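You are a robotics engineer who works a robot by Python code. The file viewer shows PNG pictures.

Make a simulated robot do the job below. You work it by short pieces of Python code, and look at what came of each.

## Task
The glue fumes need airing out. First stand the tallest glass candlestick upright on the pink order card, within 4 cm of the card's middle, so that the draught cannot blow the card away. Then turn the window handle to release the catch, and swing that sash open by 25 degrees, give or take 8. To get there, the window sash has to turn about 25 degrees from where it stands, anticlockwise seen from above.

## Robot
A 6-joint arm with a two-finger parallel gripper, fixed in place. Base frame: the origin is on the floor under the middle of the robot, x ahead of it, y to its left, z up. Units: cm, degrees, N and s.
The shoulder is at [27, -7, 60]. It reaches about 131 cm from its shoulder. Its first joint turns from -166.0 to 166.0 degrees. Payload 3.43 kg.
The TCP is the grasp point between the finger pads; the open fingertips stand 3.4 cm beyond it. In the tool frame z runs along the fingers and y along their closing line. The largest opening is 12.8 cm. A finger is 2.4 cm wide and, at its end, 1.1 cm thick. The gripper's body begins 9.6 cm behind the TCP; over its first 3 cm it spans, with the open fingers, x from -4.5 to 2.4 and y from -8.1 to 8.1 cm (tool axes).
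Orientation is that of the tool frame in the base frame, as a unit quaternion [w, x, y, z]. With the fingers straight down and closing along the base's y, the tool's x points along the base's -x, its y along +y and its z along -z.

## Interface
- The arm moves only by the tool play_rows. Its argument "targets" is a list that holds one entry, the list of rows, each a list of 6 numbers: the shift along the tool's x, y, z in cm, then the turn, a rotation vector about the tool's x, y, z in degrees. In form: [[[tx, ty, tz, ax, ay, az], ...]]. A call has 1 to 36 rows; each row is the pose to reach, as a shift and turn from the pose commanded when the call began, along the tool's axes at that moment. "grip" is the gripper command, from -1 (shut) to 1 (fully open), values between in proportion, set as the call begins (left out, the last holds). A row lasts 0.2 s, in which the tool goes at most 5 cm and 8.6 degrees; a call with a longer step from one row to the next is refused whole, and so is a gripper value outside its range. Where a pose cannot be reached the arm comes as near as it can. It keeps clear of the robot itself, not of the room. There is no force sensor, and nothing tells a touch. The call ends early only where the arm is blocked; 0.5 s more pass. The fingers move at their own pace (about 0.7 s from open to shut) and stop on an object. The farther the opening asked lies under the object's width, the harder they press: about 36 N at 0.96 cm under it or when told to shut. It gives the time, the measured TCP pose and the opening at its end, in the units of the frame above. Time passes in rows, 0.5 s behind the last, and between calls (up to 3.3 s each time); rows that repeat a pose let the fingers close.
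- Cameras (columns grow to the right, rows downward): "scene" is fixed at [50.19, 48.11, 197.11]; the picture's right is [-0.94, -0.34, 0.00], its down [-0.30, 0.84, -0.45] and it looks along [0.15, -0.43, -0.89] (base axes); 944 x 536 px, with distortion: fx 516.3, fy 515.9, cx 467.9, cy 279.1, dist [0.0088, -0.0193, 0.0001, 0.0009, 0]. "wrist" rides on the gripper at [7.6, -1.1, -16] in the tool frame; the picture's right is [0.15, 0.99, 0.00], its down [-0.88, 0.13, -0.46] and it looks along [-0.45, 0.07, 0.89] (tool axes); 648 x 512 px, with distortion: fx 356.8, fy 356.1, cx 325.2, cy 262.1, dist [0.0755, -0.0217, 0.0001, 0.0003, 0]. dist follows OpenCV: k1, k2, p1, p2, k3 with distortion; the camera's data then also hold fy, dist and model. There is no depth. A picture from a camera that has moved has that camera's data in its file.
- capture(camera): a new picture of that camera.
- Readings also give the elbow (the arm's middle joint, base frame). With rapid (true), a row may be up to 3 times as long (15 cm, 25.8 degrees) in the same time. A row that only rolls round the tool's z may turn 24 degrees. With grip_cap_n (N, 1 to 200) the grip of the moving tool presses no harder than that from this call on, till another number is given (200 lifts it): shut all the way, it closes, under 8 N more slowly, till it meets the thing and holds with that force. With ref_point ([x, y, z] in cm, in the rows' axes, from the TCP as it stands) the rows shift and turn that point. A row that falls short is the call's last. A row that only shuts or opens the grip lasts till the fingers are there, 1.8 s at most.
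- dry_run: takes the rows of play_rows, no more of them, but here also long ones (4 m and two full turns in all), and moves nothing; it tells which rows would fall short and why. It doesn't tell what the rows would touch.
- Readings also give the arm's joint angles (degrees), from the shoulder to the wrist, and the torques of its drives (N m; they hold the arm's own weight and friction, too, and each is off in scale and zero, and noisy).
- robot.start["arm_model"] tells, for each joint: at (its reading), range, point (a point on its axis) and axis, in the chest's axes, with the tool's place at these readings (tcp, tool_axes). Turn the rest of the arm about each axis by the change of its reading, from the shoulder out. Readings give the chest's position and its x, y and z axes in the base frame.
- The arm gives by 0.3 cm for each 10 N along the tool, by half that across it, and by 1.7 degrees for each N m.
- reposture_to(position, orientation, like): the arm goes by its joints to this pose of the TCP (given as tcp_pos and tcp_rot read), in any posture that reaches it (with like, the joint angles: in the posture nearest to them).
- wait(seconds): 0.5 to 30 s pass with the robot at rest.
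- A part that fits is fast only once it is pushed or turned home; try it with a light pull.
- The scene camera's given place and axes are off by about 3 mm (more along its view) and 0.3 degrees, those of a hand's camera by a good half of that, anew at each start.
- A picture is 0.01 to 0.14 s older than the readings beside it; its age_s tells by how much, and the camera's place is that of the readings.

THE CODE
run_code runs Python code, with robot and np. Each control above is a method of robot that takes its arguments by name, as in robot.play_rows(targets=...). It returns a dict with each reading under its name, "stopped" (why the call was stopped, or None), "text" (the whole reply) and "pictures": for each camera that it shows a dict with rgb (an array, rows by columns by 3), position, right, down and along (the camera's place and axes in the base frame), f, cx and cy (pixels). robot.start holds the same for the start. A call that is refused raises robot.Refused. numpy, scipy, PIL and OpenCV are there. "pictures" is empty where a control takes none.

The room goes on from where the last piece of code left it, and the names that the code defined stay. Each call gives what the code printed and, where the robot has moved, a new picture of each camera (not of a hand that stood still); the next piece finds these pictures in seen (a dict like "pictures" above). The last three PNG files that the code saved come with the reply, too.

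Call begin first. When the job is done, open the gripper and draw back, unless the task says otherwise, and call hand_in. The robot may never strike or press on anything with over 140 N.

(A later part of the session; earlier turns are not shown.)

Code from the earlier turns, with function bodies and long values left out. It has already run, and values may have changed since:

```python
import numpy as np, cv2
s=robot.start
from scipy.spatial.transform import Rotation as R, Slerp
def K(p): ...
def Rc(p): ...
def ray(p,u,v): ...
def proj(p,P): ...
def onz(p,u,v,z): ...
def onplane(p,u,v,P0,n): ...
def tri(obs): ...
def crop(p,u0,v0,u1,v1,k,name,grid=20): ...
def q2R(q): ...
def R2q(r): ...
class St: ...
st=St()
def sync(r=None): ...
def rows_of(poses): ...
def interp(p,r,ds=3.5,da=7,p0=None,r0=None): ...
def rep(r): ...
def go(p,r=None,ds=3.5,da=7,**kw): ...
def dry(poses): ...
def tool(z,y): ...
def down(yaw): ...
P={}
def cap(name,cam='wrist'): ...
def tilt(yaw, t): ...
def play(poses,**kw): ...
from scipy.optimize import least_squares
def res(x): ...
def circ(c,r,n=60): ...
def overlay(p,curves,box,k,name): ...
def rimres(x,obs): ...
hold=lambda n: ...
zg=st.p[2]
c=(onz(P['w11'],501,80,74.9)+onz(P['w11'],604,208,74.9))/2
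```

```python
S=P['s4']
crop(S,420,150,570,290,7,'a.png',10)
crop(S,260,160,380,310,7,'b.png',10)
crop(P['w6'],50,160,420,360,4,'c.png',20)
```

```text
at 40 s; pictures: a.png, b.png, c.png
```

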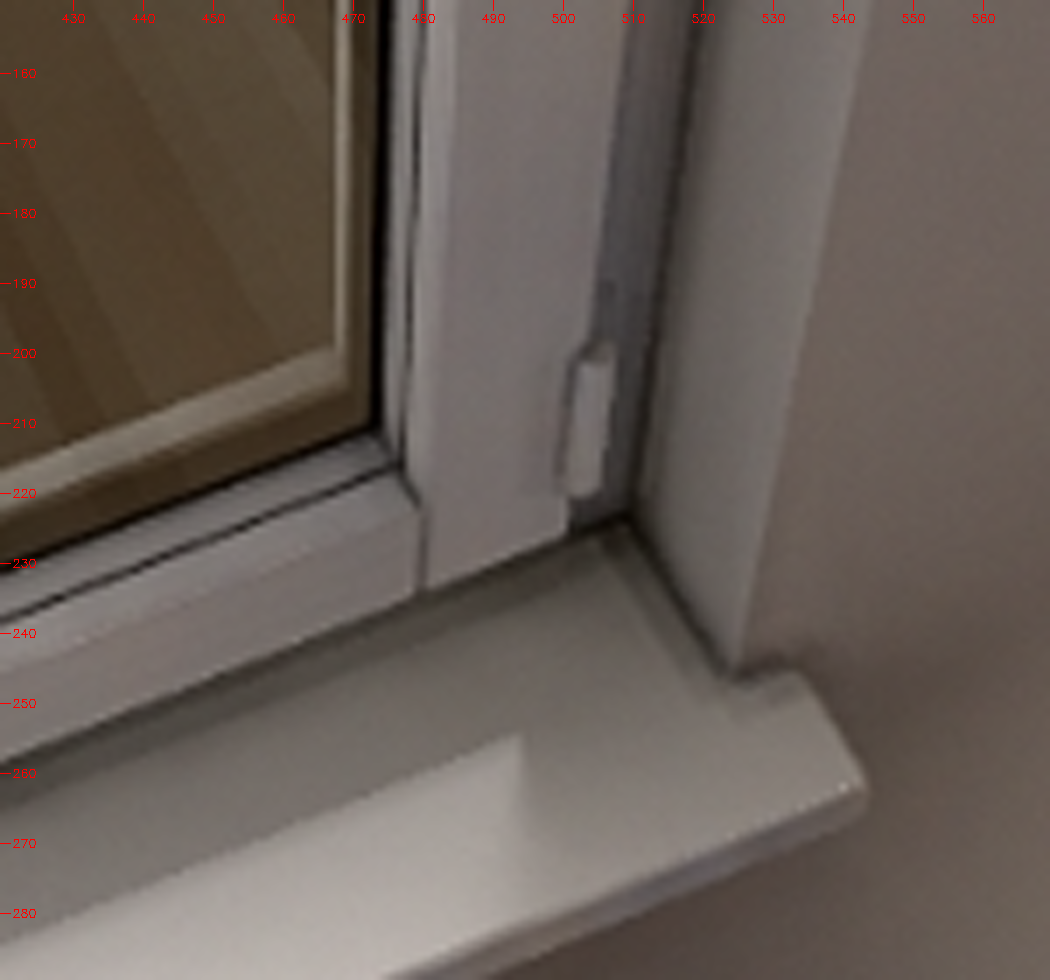

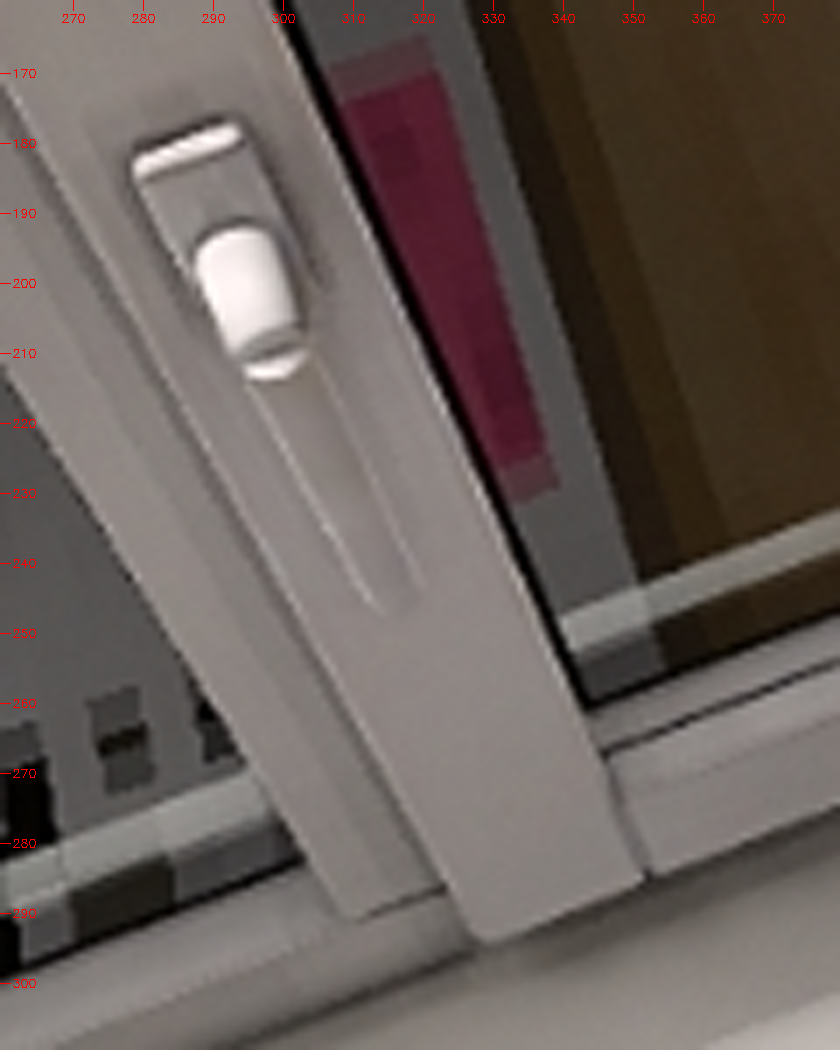

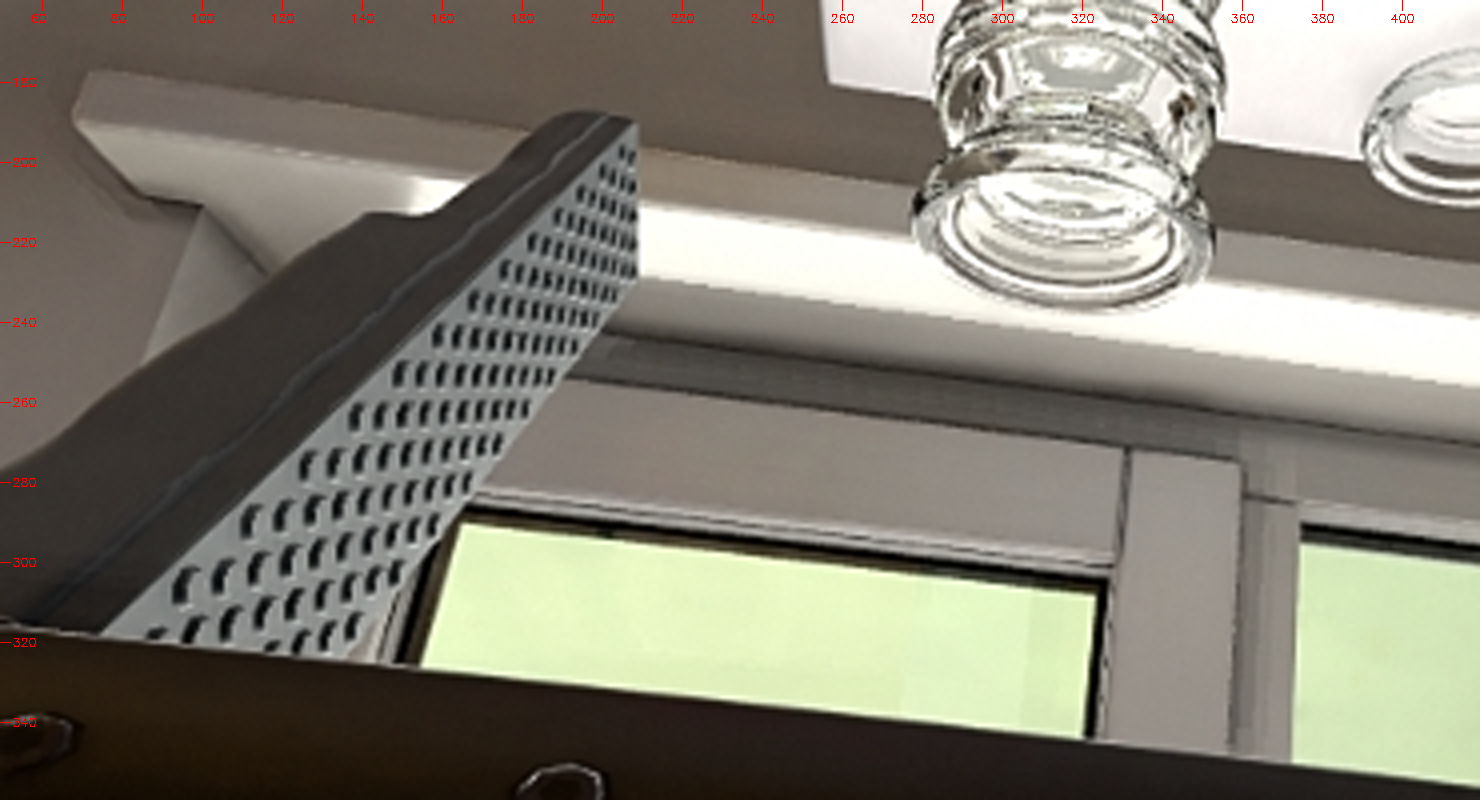

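```python
c1,e=tri([(S,328.5,294.5),(P['w6'],359.7,274.7)]);print('sash corner',c1,e)
c2,e=tri([(S,352,285),(P['w6'],331.5,271.5)]);print('joint',c2,e)
c3,e=tri([(S,542.5,261.5),(P['w6'],68.5,189.5)]);print('sill corner',c3,e)
c4,e=tri([(S,525,246.5),(P['w6'],100,210.5)]);print('reveal corner',c4,e)
zb=(c1[2]+c2[2])/2
h=onz(S,500.5,225.5,zb);print('sash hinge corner',h,onz(S,480,234,zb), onz(S,328.5,294.5,zb))
a_=onz(S,328.5,294.5,zb)
u=(a_-h);print(np.linalg.norm(u));u/=np.linalg.norm(u);n=np.array([-u[1],u[0],0]);print(u,n,np.degrees(np.arctan2(u[1],u[0])))
sl=onz(S,108,444,c3[2])-onz(S,542.5,261.5,c3[2]);print('sill dir',np.degrees(np.arctan2(sl[1],sl[0])))
for nm,uv,off in [('plate top',(286,179.5),0),('neck',(297.5,209),4),('neck',(297.5,209),5),('tip',(317,246),4),('tip',(317,246),5),('hinge top',(504.5,201),0.8),('hinge bot',(503,219),0.8)]:
    X=onplane(S,*uv,h+n*off,n);print(nm,off,X,(X-h)@u)
```

```text
sash corner [100.42   8.35  82.71] [0.3 0.3]
joint [96.    4.05 82.84] [0.38 0.38]
sill corner [ 53.13 -20.12  79.29] [0.73 0.73]
reveal corner [ 58.93 -22.85  79.41] [0.54 0.54]
sash hinge corner [ 67.08 -24.61  82.78] [ 71.29 -20.32  82.78] [100.55   8.63  82.78]
47.17027866197985
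[0.71 0.7  0.  ] [-0.7   0.71  0.  ] 44.800647964977955
sill dir 44.60996706482338
plate top 0 [ 98.25   6.35 125.99] 43.93031457043163
neck 4 [ 95.57   9.33 122.53] 44.13578135704678
neck 5 [ 94.81   9.98 123.79] 44.05381045665783
tip 4 [ 95.5    9.26 109.85] 44.034961409621516
tip 5 [ 94.74   9.91 111.32] 43.95468503693798
hinge top 0.8 [ 66.57 -23.98  94.75] 0.08021685059353098
hinge bot 0.8 [ 66.48 -24.08  86.89] -0.049619293122221186
at 40 s; pictures: none, as the robot has not moved
```

```python
am=s['arm_model'];C0=np.array(s['chest position']);CA=np.array(s['chest axes']).T
def fk(q):
    Rm=np.eye(3);t=np.zeros(3);pts=[];axs=[]
    for i in range(7):
        p=np.array(am['point'][i]);a=np.array(am['axis'][i])
        pts.append(C0+CA@(Rm@p+t));axs.append(CA@Rm@a)
        if np.linalg.norm(a)<.5: continue
        Ri=R.from_rotvec(a/np.linalg.norm(a)*np.radians(q[i]-am['at'][i])).as_matrix()
        t=Rm@(p-Ri@p)+t;Rm=Rm@Ri
    return C0+CA@(Rm@np.array(am['tcp'])+t),R.from_matrix(CA@Rm@np.array(am['tool_axes']).T),np.array(pts),np.array(axs)
def ik(p,r,q0):
    idx=[0,1,3,4,5,6]
    def f(x):
        q=np.zeros(7);q[idx]=x;a,b,_,_=fk(q);return np.r_[a-p,(b*r.inv()).as_rotvec()*30]
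    o=least_squares(f,np.array(q0,float)[idx]);q=np.zeros(7);q[idx]=o.x;return q,np.linalg.norm(o.fun)
print(fk(st.last['joint angles'])[0],st.last['tcp_pos'])
u=np.array([1,1,0])/2**.5;n=np.array([-1,1,0])/2**.5;Z=np.array([0,0,1.])
H=np.array([66.5,-24.05,0]);piv=np.array([98.3,6.4,122.5])
def pose(hand,sash,r0,off=4.7,lev=7):
    Rh=R.from_rotvec(n*np.radians(hand));Rs=R.from_rotvec(Z*np.radians(sash))
    p=piv+n*off+Rh.apply(-Z*lev)
    return H+Rs.apply(p-H),Rs*Rh*r0
for nm,r0,q0 in [('cam below',tilt(-45,90),[-40,10,0,80,-80,90,110]),('cam above',tilt(-45,90)*R.from_euler('z',180,degrees=True),[-40,10,0,80,-80,90,-70])]:
    q=q0
    for hs in [(-90,0),(0,0),(45,0),(90,0),(90,12),(90,25)]:
        q,e=ik(*pose(*hs,r0),q);print(nm,hs,pose(*hs,r0)[0],q,round(e,2))
```

```text
[ 49.44  34.32 104.49] [49.47, 34.56, 104.22]
cam below (-90, 0) [ 99.93  14.67 122.5 ] [-35.69  15.54   0.    69.7  -89.22  80.72 175.18] 0.0
cam below (0, 0) [ 94.98   9.72 115.5 ] [-34.62   7.6    0.    88.44 -91.11  79.68  96.15] 0.0
cam below (45, 0) [ 91.48   6.22 117.55] [-33.71   2.68   0.    91.92 -90.92  78.75  49.7 ] 0.0
cam below (90, 0) [ 90.03   4.77 122.5 ] [-33.29   0.95   0.    88.07 -89.8   78.29  -0.99] 0.0
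cam below (90, 12) [ 83.52   9.04 122.5 ] [-40.15  -6.83   0.    96.1  -89.78  73.15  -0.76] 0.0
cam below (90, 25) [ 75.64  12.02 122.5 ] [-48.   -15.73   0.   103.75 -89.21  68.01  -2.12] 0.0
cam above (-90, 0) [ 99.93  14.67 122.5 ] [-35.69  15.54   0.    69.68 -89.22  80.72  -4.83] 0.0
cam above (0, 0) [ 94.98   9.72 115.5 ] [-34.63   7.61   0.    88.43 -91.11  79.68 -83.85] 0.0
cam above (45, 0) [ 91.48   6.22 117.55] [ -33.72    2.68    0.     91.93  -90.92   78.75 -130.29] 0.0
cam above (90, 0) [ 90.03   4.77 122.5 ] [ -33.29    0.94    0.     88.09  -89.8    78.29 -180.98] 0.0
cam above (90, 12) [ 83.52   9.04 122.5 ] [ -40.15   -6.84    0.     96.11  -89.78   73.15 -180.75] 0.0
cam above (90, 25) [ 75.64  12.02 122.5 ] [ -48.    -15.73    0.    103.77  -89.21   68.01 -182.11] 0.0
at 40 s; pictures: none, as the robot has not moved
```

```python
r0=tilt(-45,90)
p1=np.array([95,9.7,115.5])+n*18
ps=interp([62,34,113],tilt(10,40))
ps2=interp(p1,r0,p0=ps[-1][0],r0=ps[-1][1])
q=st.last['joint angles']
for p_,r_ in (ps+ps2)[::3]:
    q,e=ik(p_,r_,q);print(p_,q,fk(q)[2][5])
r=dry(ps+ps2)
if 'every row is in reach' in r['text']:
    play(ps+ps2+ps2[-1:])
    cap('h1')
```

```text
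[ 51.11  34.39 105.12] [-61.5   -5.56   0.    85.8   -3.    95.64  20.29] [ 49.11  33.44 130.12]
[ 55.77  34.23 108.5 ] [-61.98  -7.5    0.    85.31 -13.65  87.17  32.8 ] [ 47.58  31.39 132.04]
[ 60.44  34.06 111.88] [-63.17  -8.32   0.    85.64 -26.95  79.92  47.86] [ 46.34  30.97 132.4 ]
[ 65.69  31.9  113.45] [-63.69  -7.17   0.    87.51 -44.6   79.33  62.1 ] [ 46.83  32.82 129.98]
[ 71.21  28.74 114.14] [-61.82  -4.16   0.    89.82 -61.9   83.06  74.55] [ 50.    35.66 125.61]
[ 76.74  25.58 114.82] [-57.63   0.56   0.    90.79 -76.82  88.84  86.11] [ 55.91  38.34 120.55]
[ 82.27  22.43 115.5 ] [-51.64   6.99   0.    89.19 -89.28  96.6   96.23] [ 64.53  40.16 115.5 ]
every row is in reach
t 44.7 pos [82.43, 22.36, 116.1] err [ 0.16 -0.07  0.6 ] roterr [-0.01 -0.44  0.46] w 12.81 stop None
  q [-51.5, 6.6, 0.0, 88.8, -89.7, 96.2, 95.8] tq [0.32, -23.56, -1.17, -10.76, -1.05, 0.01, -0.23] elbow [33.95, 1.64, 116.17]
at 45 s; pictures: scene, wrist
```

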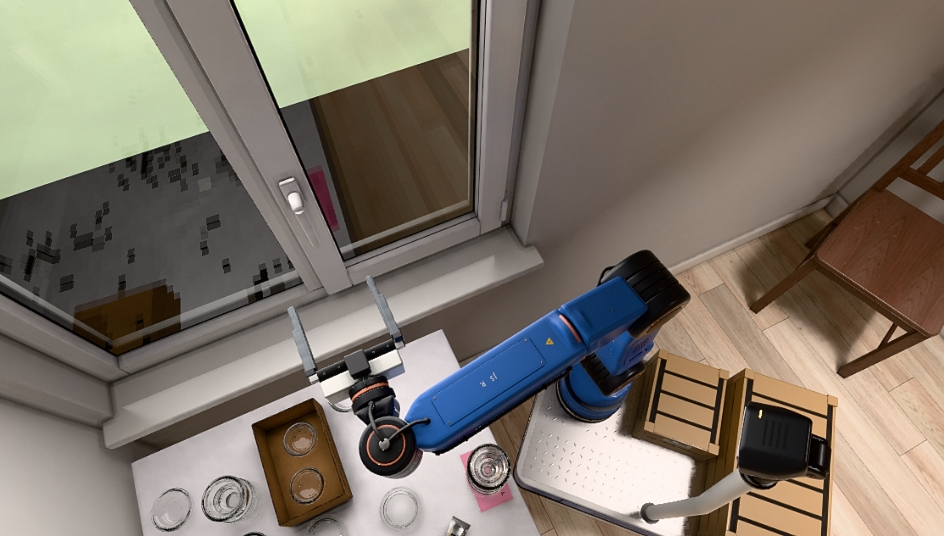

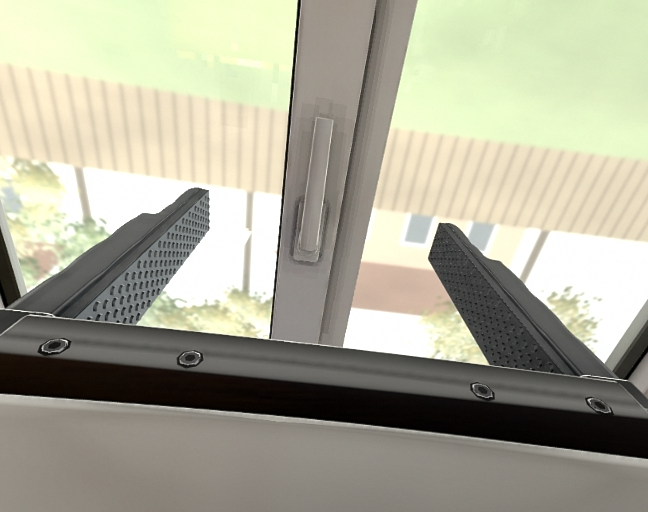

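```python
tgt=np.array([95,9.7,116.])
def viewpose(yaw,d):
    r=tilt(yaw,90); return tgt-r.apply([0,0,d]),r
pa,ra=viewpose(-10,13)
r=dry(interp(pa,ra))
go(pa,ra);play(hold(1));cap('h2')
pb,rb=viewpose(-62,13)
go(p1-n*3,r0)
r=dry(interp(pb,rb))
if 'every row is in reach' in r['text']:
    go(pb,rb);play(hold(1));cap('h3')
crop(P['h1'],260,90,380,290,5,'a.png',10)
crop(P['h2'],240,90,400,320,5,'b.png',10)
crop(P['h3'],240,90,400,320,5,'c.png',10)
```

```text
every row is in reach
t 46.4 pos [82.46, 11.93, 116.38] err [ 0.26 -0.03  0.38] roterr [-0.34 -0.21  0.43] w 12.81 stop None
  q [-37.0, -15.2, 0.0, 110.4, -95.4, 46.8, 97.2] tq [-0.07, -6.26, -1.55, -11.14, -0.82, 0.21, -0.16] elbow [18.48, -13.76, 116.39]
t 47.2 pos [82.54, 11.9, 116.31] err [ 0.34 -0.06  0.31] roterr [-0.33 -0.05  0.26] w 12.81 stop None
  q [-37.2, -15.1, 0.0, 110.4, -95.3, 47.2, 97.2] tq [0.1, -6.7, -1.37, -11.5, -0.89, 0.2, -0.19] elbow [18.69, -13.19, 116.34]
t 49.5 pos [84.75, 20.21, 115.74] err [ 0.36 -0.1   0.24] roterr [-0.21 -0.09  0.28] w 12.81 stop None
  q [-48.6, 6.4, 0.0, 89.5, -90.1, 93.2, 95.8] tq [-0.38, -22.92, -1.51, -10.8, -1.1, 0.06, -0.13] elbow [34.23, 0.95, 116.36]
every row is in reach
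t 50.7 pos [89.11, 21.07, 116.24] err [ 0.21 -0.11  0.24] roterr [-0.22 -0.06  0.24] w 12.81 stop None
  q [-45.1, 18.1, 0.0, 73.1, -89.8, 106.9, 91.3] tq [-0.16, -32.96, -1.27, -10.46, -1.11, -0.03, -0.17] elbow [42.52, 8.74, 113.11]
t 51.0 pos [89.11, 21.09, 116.24] err [ 0.21 -0.09  0.24] roterr [-0.11 -0.03  0.13] w 12.81 stop None
  q [-45.1, 18.1, 0.0, 73.2, -89.9, 106.9, 91.3] tq [-0.06, -32.69, -1.12, -10.27, -1.15, -0.04, -0.12] elbow [42.52, 8.74, 113.11]
at 51 s; pictures: scene, wrist, a.png, b.png, c.png
```

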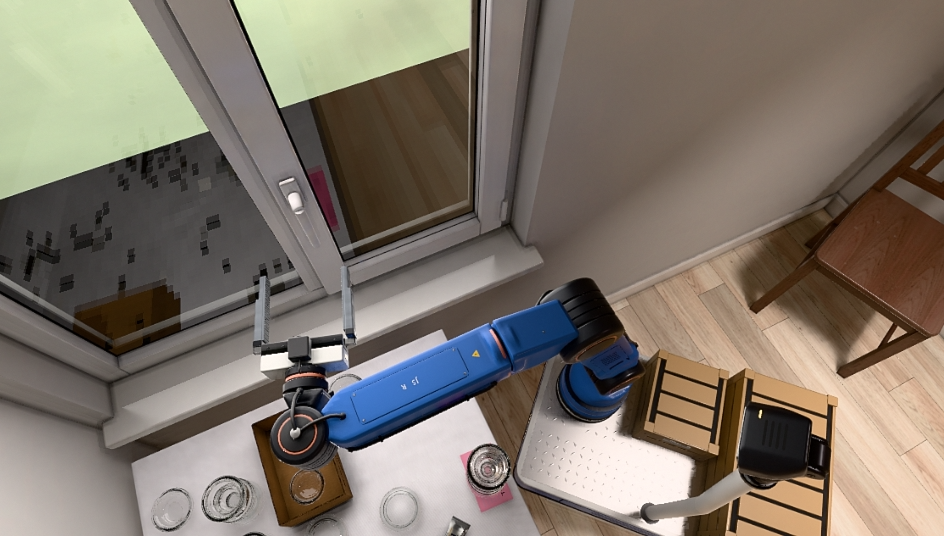

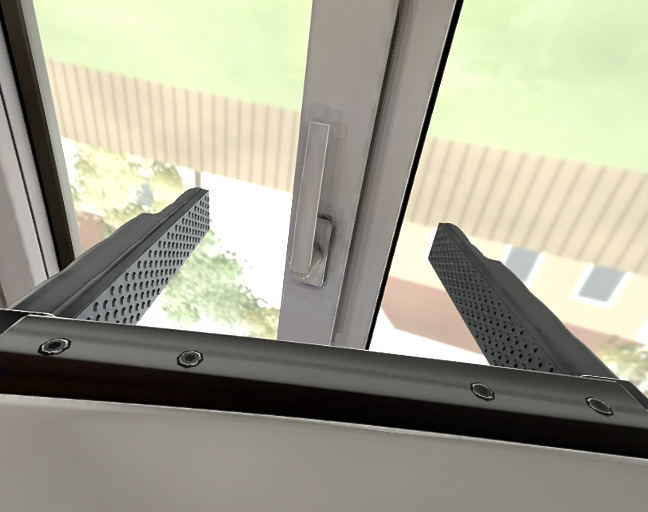

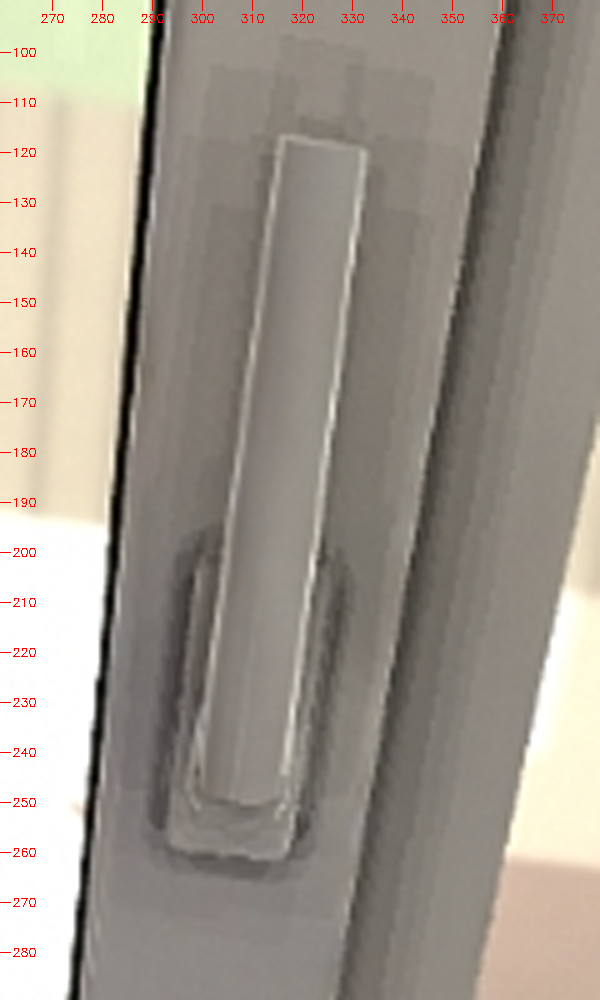

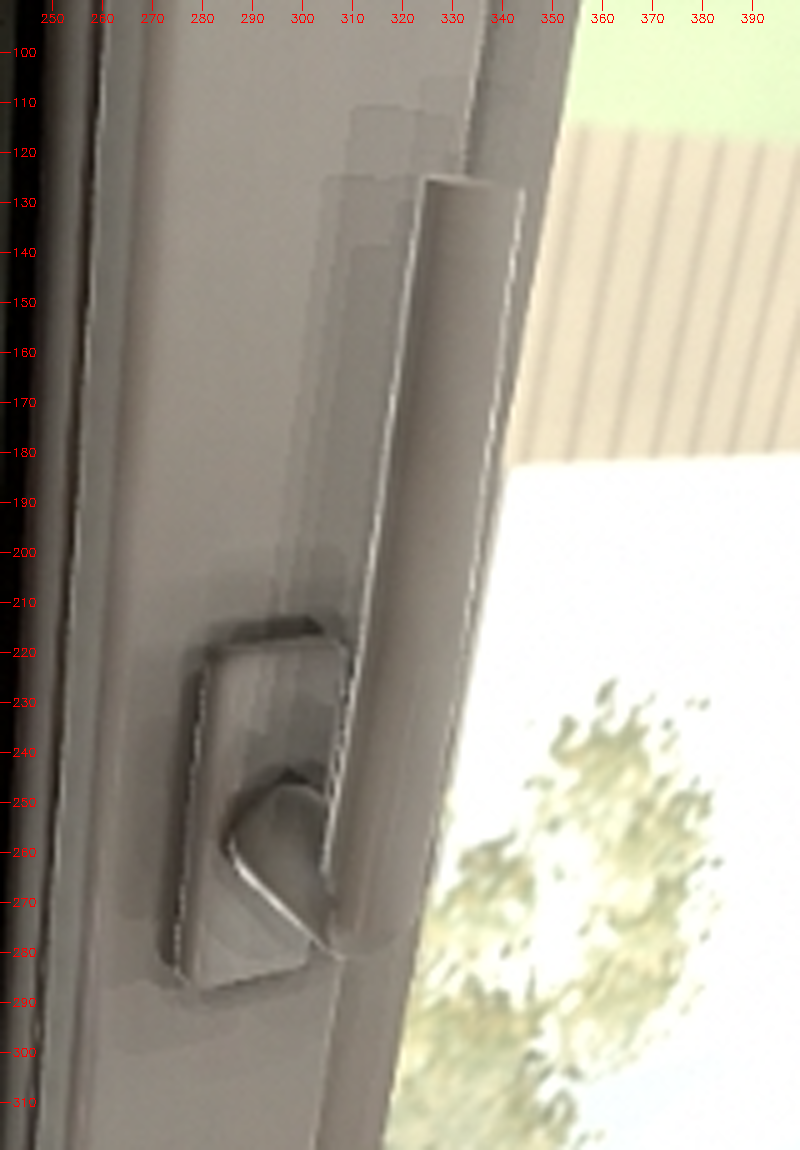

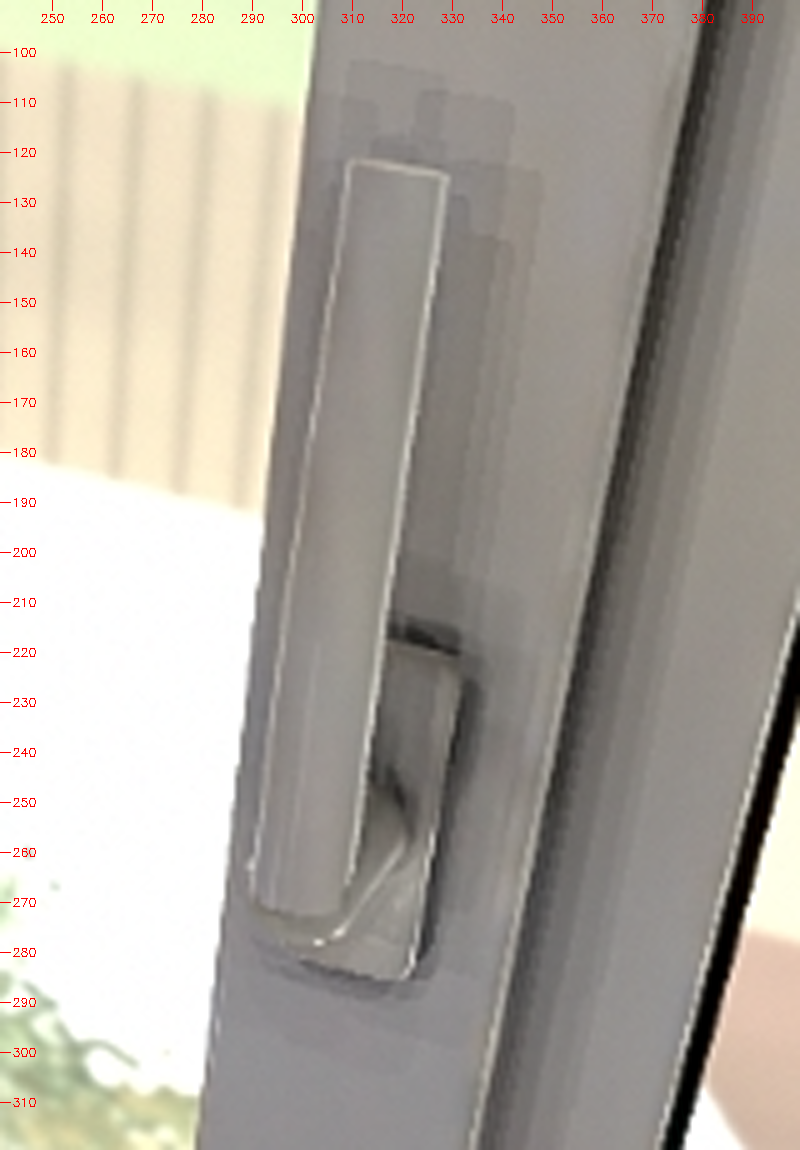

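```python
def loc(X): d=np.array(X)-H; return np.array([d@u,d@n,d[2]])
def glob(a,b,c): return H+a*u+b*n+c*Z
h1,h2,h3=P['h1'],P['h2'],P['h3']
for nm,o in [('tip',[(h1,324.3,118),(h2,334,126.2),(h3,319.2,123)]),
             ('lever top',[(h1,308,250),(h2,314,277),(h3,299,272)]),
             ('plate top hinge side',[(h1,293.5,259.5),(h2,278,287)]),
             ('plate top far side',[(h1,317,261),(h3,320.5,285.5)]),
             ('plate bottom far',[(h1,325.5,202),(h2,308,218),(h3,330,221)]),
             ('plate bottom hinge',[(h1,300,200),(h2,283,219.5)]),
             ('neck base',[(h2,295.5,258),(h3,310,256)]),
             ]:
    X,e=tri(o);print(nm,X,loc(X),e)
# vertical edges of the stile
def vline(obs):
    A=[];b=[]
    for p,uu,vv in obs:
        o,d=ray(p,uu,vv);m=np.array([-d[1],d[0]]);m/=np.linalg.norm(m);A.append(m);b.append(m@o[:2])
    A=np.array(A);b=np.array(b);x=np.linalg.lstsq(A,b,rcond=None)[0];return loc([x[0],x[1],0]),A@x-b
print('stile free edge',vline([(h1,359.5,100),(h1,327,288),(h2,335.5,100),(h2,302.5,315),(h3,378,100),(h3,335,315)]))
print('lever axis',vline([(h1,324.3,118),(h1,309,235),(h2,334,126.2),(h2,317,250),(h3,319.2,123),(h3,302,250)]))
```

```text
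tip [ 93.88  10.17 111.6 ] [ 43.56   4.84 111.6 ] [0.02 0.06 0.05]
lever top [ 93.64  10.49 124.  ] [ 43.61   5.23 124.  ] [0.05 0.07 0.03]
plate top hinge side [ 95.19   7.03 126.98] [ 42.26   1.69 126.98] [0.08 0.08]
plate top far side [ 97.14   8.82 126.95] [ 44.91   1.58 126.95] [0. 0.]
plate bottom far [ 97.15   8.68 120.03] [ 44.82   1.47 120.03] [0.11 0.1  0.04]
plate bottom hinge [ 95.36   6.79 120.1 ] [ 42.21   1.4  120.1 ] [0.03 0.03]
neck base [ 95.78   8.24 123.73] [ 43.54   2.13 123.73] [0. 0.]
stile free edge (array([46.73,  0.31,  0.  ]), array([ 0.01,  0.05, -0.04,  0.02, -0.05,  0.  ]))
lever axis (array([43.56,  4.98,  0.  ]), array([-0.  ,  0.  ,  0.08, -0.09, -0.03,  0.03]))
at 51 s; pictures: none, as the robot has not moved
```

```python
pivL=np.array([43.56,4.95,123.5])
go(glob(43.56,16,116.5),r0)
go(glob(43.56,11,116.5)-[0.25,-0.08,0.25],r0,ds=2,grip=-0.1)
play(hold(2))
print(loc(st.last['tcp_pos']))
h4=cap('h4')
def ring(nn,rad,c=pivL):
    t=np.linspace(0,2*np.pi,40);return np.array([glob(c[0]+rad*np.cos(a),nn,c[2]+rad*np.sin(a)) for a in t])
def model():
    return [ring(1.5,1.1),ring(4.6,1.1),np.array([glob(43.56+a,4.95,z) for a,z in [(-.85,111.6),(.85,111.6),(.85,124),(-.85,124),(-.85,111.6)]]),
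            np.array([glob(43.56+a,1.5,123.5+z) for a,z in [(-1.4,-3.5),(1.4,-3.5),(1.4,3.5),(-1.4,3.5),(-1.4,-3.5)]])]
overlay(h4,model(),(230,90,410,350),4,'a.png')
overlay(h2,model(),(240,90,400,320),5,'b.png')
```

```text
t 52.1 pos [86.24, 18.04, 116.79] err [ 0.25 -0.03  0.29] roterr [-0.37 -0.46  0.46] w 12.81 stop None
  q [-45.9, 5.8, 0.0, 89.2, -90.6, 90.5, 95.2] tq [0.03, -23.45, -1.48, -11.12, -1.1, 0.26, -0.14] elbow [34.12, 0.66, 116.47]
t 53.7 pos [89.49, 14.45, 116.59] err [ 0.22 -0.16  0.34] roterr [ 0.07 -0.03  0.36] w 9.24 stop None
  q [-41.3, 5.8, 0.0, 89.0, -90.4, 85.9, 95.0] tq [-0.15, -22.71, -1.64, -10.77, -1.07, 0.14, -0.19] elbow [34.82, -0.16, 116.56]
t 55.2 pos [89.48, 14.5, 116.61] err [ 0.21 -0.11  0.36] roterr [ 0.19 -0.17  0.54] w 5.76 stop None
  q [-41.3, 5.8, 0.0, 88.9, -90.4, 86.0, 95.0] tq [-0.16, -22.91, -1.08, -10.68, -1.12, 0.08, -0.11] elbow [34.82, -0.16, 116.56]
[ 43.51  11.01 116.61]
at 55 s; pictures: scene, wrist, a.png, b.png
```

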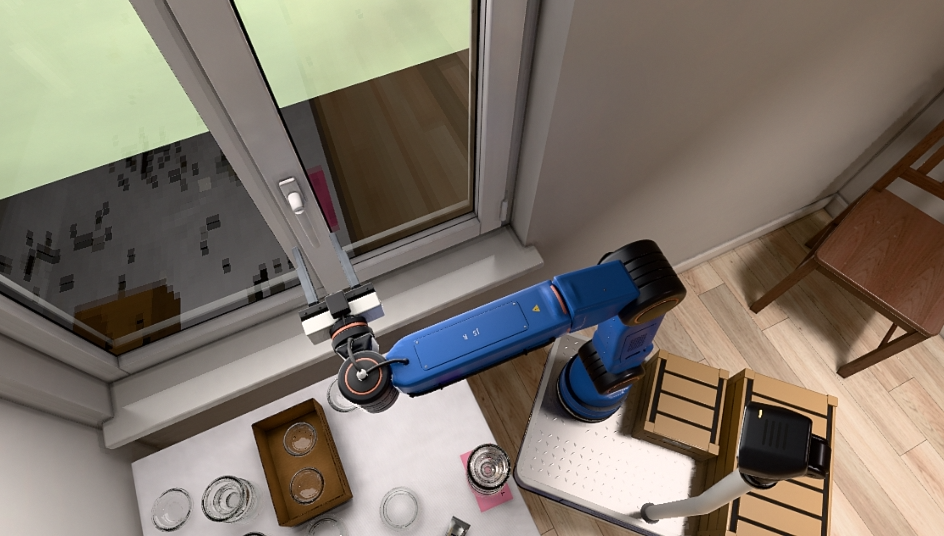

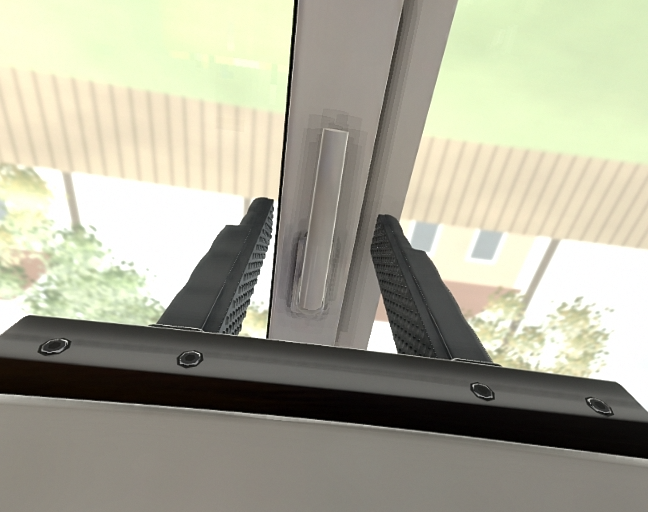

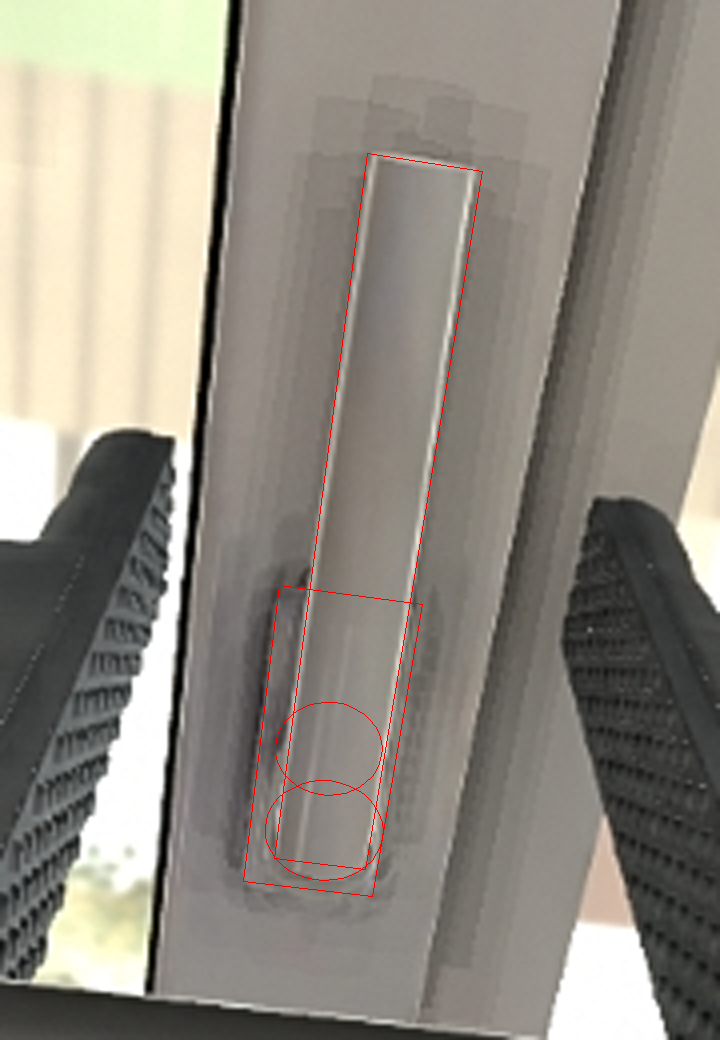

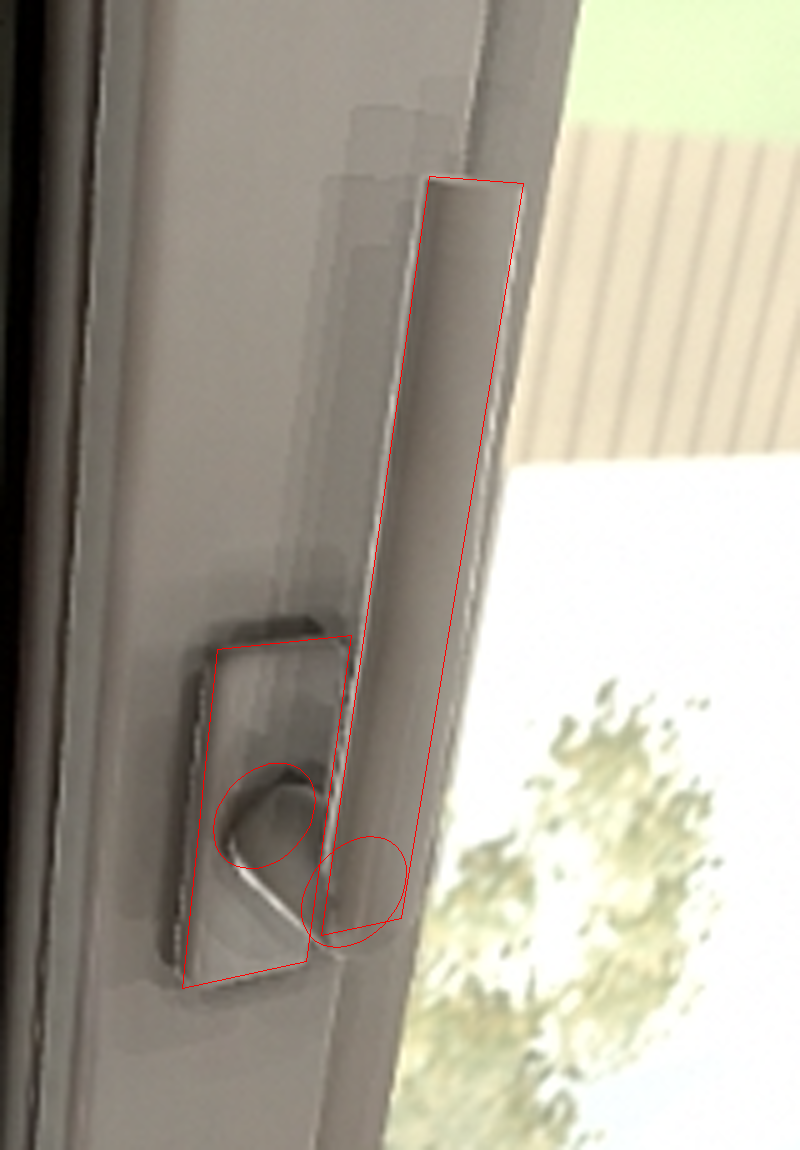

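```python
def wrench(r):
    q=r['joint angles'];t=np.array(r['joint torques'])
    base=np.array([-0.1,-18.0-47*np.sin(np.radians(q[1])),0,-10.8,-1.1,0.1,-0.15])
    p,_,pts,ax=fk(q);idx=[0,1,3,4,5,6]
    J=np.array([np.r_[np.cross(ax[i],(p-pts[i])/100),ax[i]] for i in idx])
    w=np.linalg.solve(J,(t-base)[idx]);B=np.array([u,n,Z])
    print('   F(u,n,z)',B@w[:3],'M',B@w[3:],'loc',loc(r['tcp_pos']));return B@w[:3],B@w[3:]
wrench(st.last)
bias=np.array([0.22,-0.12,0.34])
go(glob(43.56,4.9,116.5)-bias,r0,ds=1.2)
wrench(play(hold(1)))
h5=cap('h5')
play(hold(3),grip=-0.55,grip_cap_n=200)
wrench(st.last)
```

```text
F(u,n,z) [-0.55  0.1  -0.33] M [-0.1  -0.04  0.16] loc [ 43.51  11.01 116.61]
t 56.9 pos [93.78, 10.35, 116.45] err [0.16 0.01 0.29] roterr [ 0.15 -0.06  0.28] w 5.76 stop None
  q [-35.7, 6.6, 0.0, 88.1, -90.8, 80.4, 95.1] tq [0.16, -23.53, -1.82, -11.02, -0.97, 0.09, -0.19] elbow [36.06, -0.4, 116.5]
t 57.1 pos [93.78, 10.34, 116.46] err [0.16 0.   0.3 ] roterr [ 0.22 -0.09  0.36] w 5.76 stop None
  q [-35.7, 6.6, 0.0, 88.1, -90.8, 80.3, 95.1] tq [-0.35, -24.28, -1.11, -10.73, -1.17, 0.09, -0.11] elbow [36.06, -0.4, 116.5]
   F(u,n,z) [-1.65  0.66 -0.27] M [-0.14 -0.04  0.43] loc [ 43.61   5.03 116.46]
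t 58.3 pos [93.8, 10.33, 116.44] err [ 0.18 -0.01  0.28] roterr [-0.35 -0.21  0.36] w 2.87 stop None
  q [-35.6, 6.6, 0.0, 88.3, -91.3, 80.4, 95.1] tq [-0.03, -23.58, -1.2, -10.98, -1.14, 0.11, -0.14] elbow [36.06, -0.4, 116.5]
   F(u,n,z) [ 0.05 -0.12  0.33] M [ 0.04 -0.01 -0.02] loc [ 43.61   5.01 116.44]
at 58 s; pictures: scene, wrist
```

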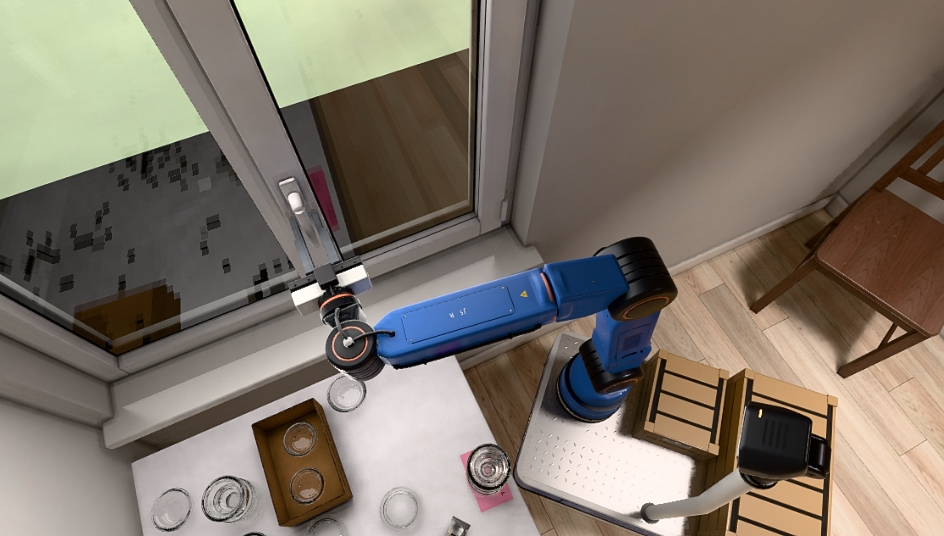

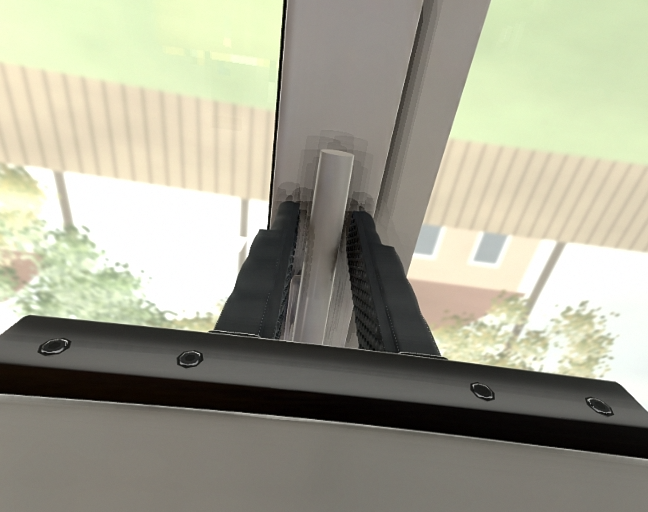

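```python
play(hold(4),grip=-1);wrench(st.last)
gp=st.p.copy();gr=st.r
pivC=glob(43.58,4.95,123.6)-np.array([0.18,0,0.29])   # in commanded terms
Hc=glob(-0.4,1.1,0)-np.array([0.18,0,0])
adj=np.zeros(3)
def hp(hand,sash=0):
    Rh=R.from_rotvec(n*np.radians(hand));Rs=R.from_rotvec(Z*np.radians(sash))
    p=pivC+Rh.apply(gp-pivC)
    return Hc+Rs.apply(p-Hc)+adj,Rs*Rh*gr
for a in (4,10):
    play([hp(a-2),hp(a),hp(a)]);F,M=wrench(st.last)
    if np.linalg.norm(F)>25: break
```

```text
t 59.7 pos [93.73, 10.42, 116.52] err [0.11 0.08 0.36] roterr [-0.49 -0.33  0.43] w 1.67 stop None
  q [-35.7, 6.6, 0.0, 88.4, -91.3, 80.5, 95.1] tq [0.77, -22.57, -1.74, -11.38, -0.96, -0.39, -0.36] elbow [35.93, -0.09, 116.57]
   F(u,n,z) [ 2.44 -2.66  1.7 ] M [ 0.64  0.21 -0.14] loc [ 43.63   5.12 116.52]
t 60.4 pos [93.71, 10.42, 116.52] err [0.45 0.44 0.35] roterr [ 1.29 -1.91  0.63] w 1.7 stop None
  q [-35.6, 6.4, 0.0, 88.6, -91.3, 80.2, 93.5] tq [5.7, -25.73, -1.5, -8.17, 0.09, 2.65, -1.02] elbow [35.85, -0.87, 116.42]
   F(u,n,z) [-10.44  -3.58  -3.31] M [ 0.28  0.87 -0.04] loc [ 43.61   5.13 116.52]
t 61.2 pos [93.34, 10.33, 116.52] err [0.6  0.87 0.26] roterr [ 1.03 -1.6   0.82] w 1.85 stop None
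  q [-35.6, 5.8, 0.0, 89.2, -91.3, 79.9, 87.2] tq [11.06, -33.19, -1.81, -9.7, -0.06, 5.19, -1.0] elbow [35.44, -0.88, 116.45]
   F(u,n,z) [-21.88  -6.6   -0.43] M [0.62 0.86 0.33] loc [ 43.29   5.33 116.52]
at 61 s; pictures: scene, wrist
```

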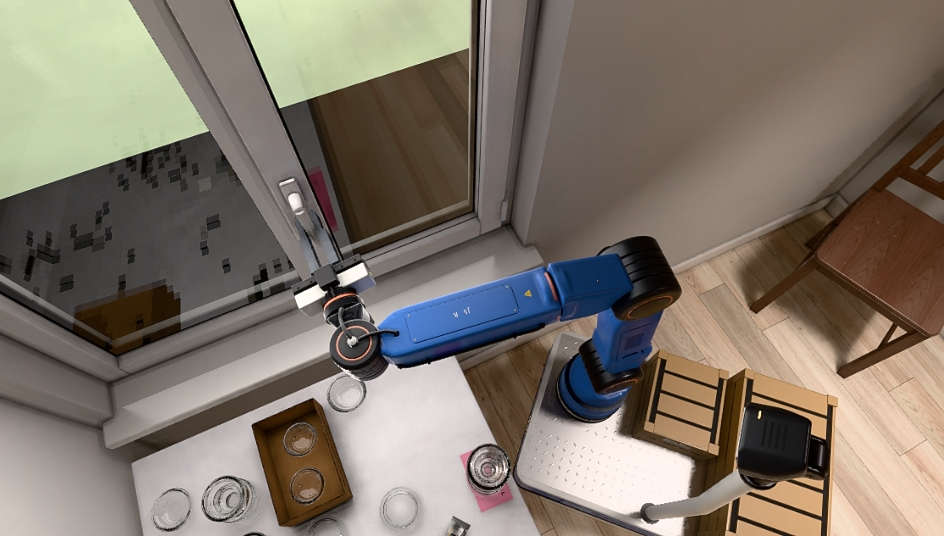

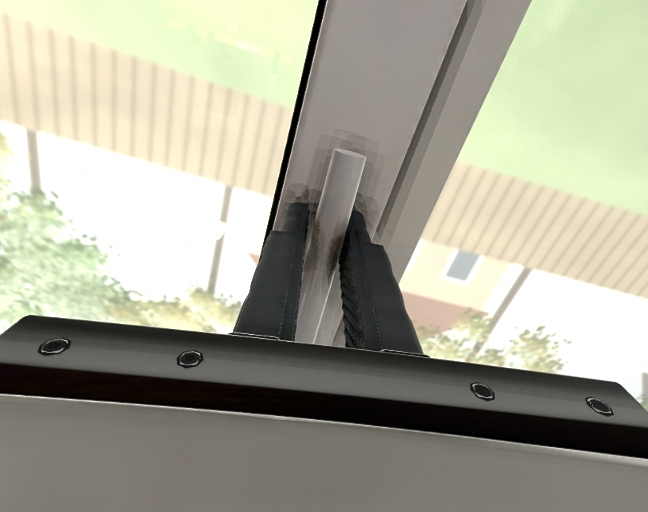

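```python
h6=cap('h6')
crop(h6,260,110,420,350,5,'a.png',10)
crop(h5,260,110,420,350,5,'b.png',10)
crop(seen['scene'],260,160,380,310,7,'c.png',10)
for p,uv in [(h5,(337.5,152)),(h6,(348.5,152.5))]:
    X=loc(onplane(p,*uv,glob(0,4.95,0),n));print(X,np.degrees(np.arctan2(43.58-X[0],123.6-X[2])))
```

```text
[ 43.62   4.95 111.87] -0.1899930695219115
[ 42.96   4.95 111.73] 3.005434684588618
at 61 s; pictures: a.png, b.png, c.png
```

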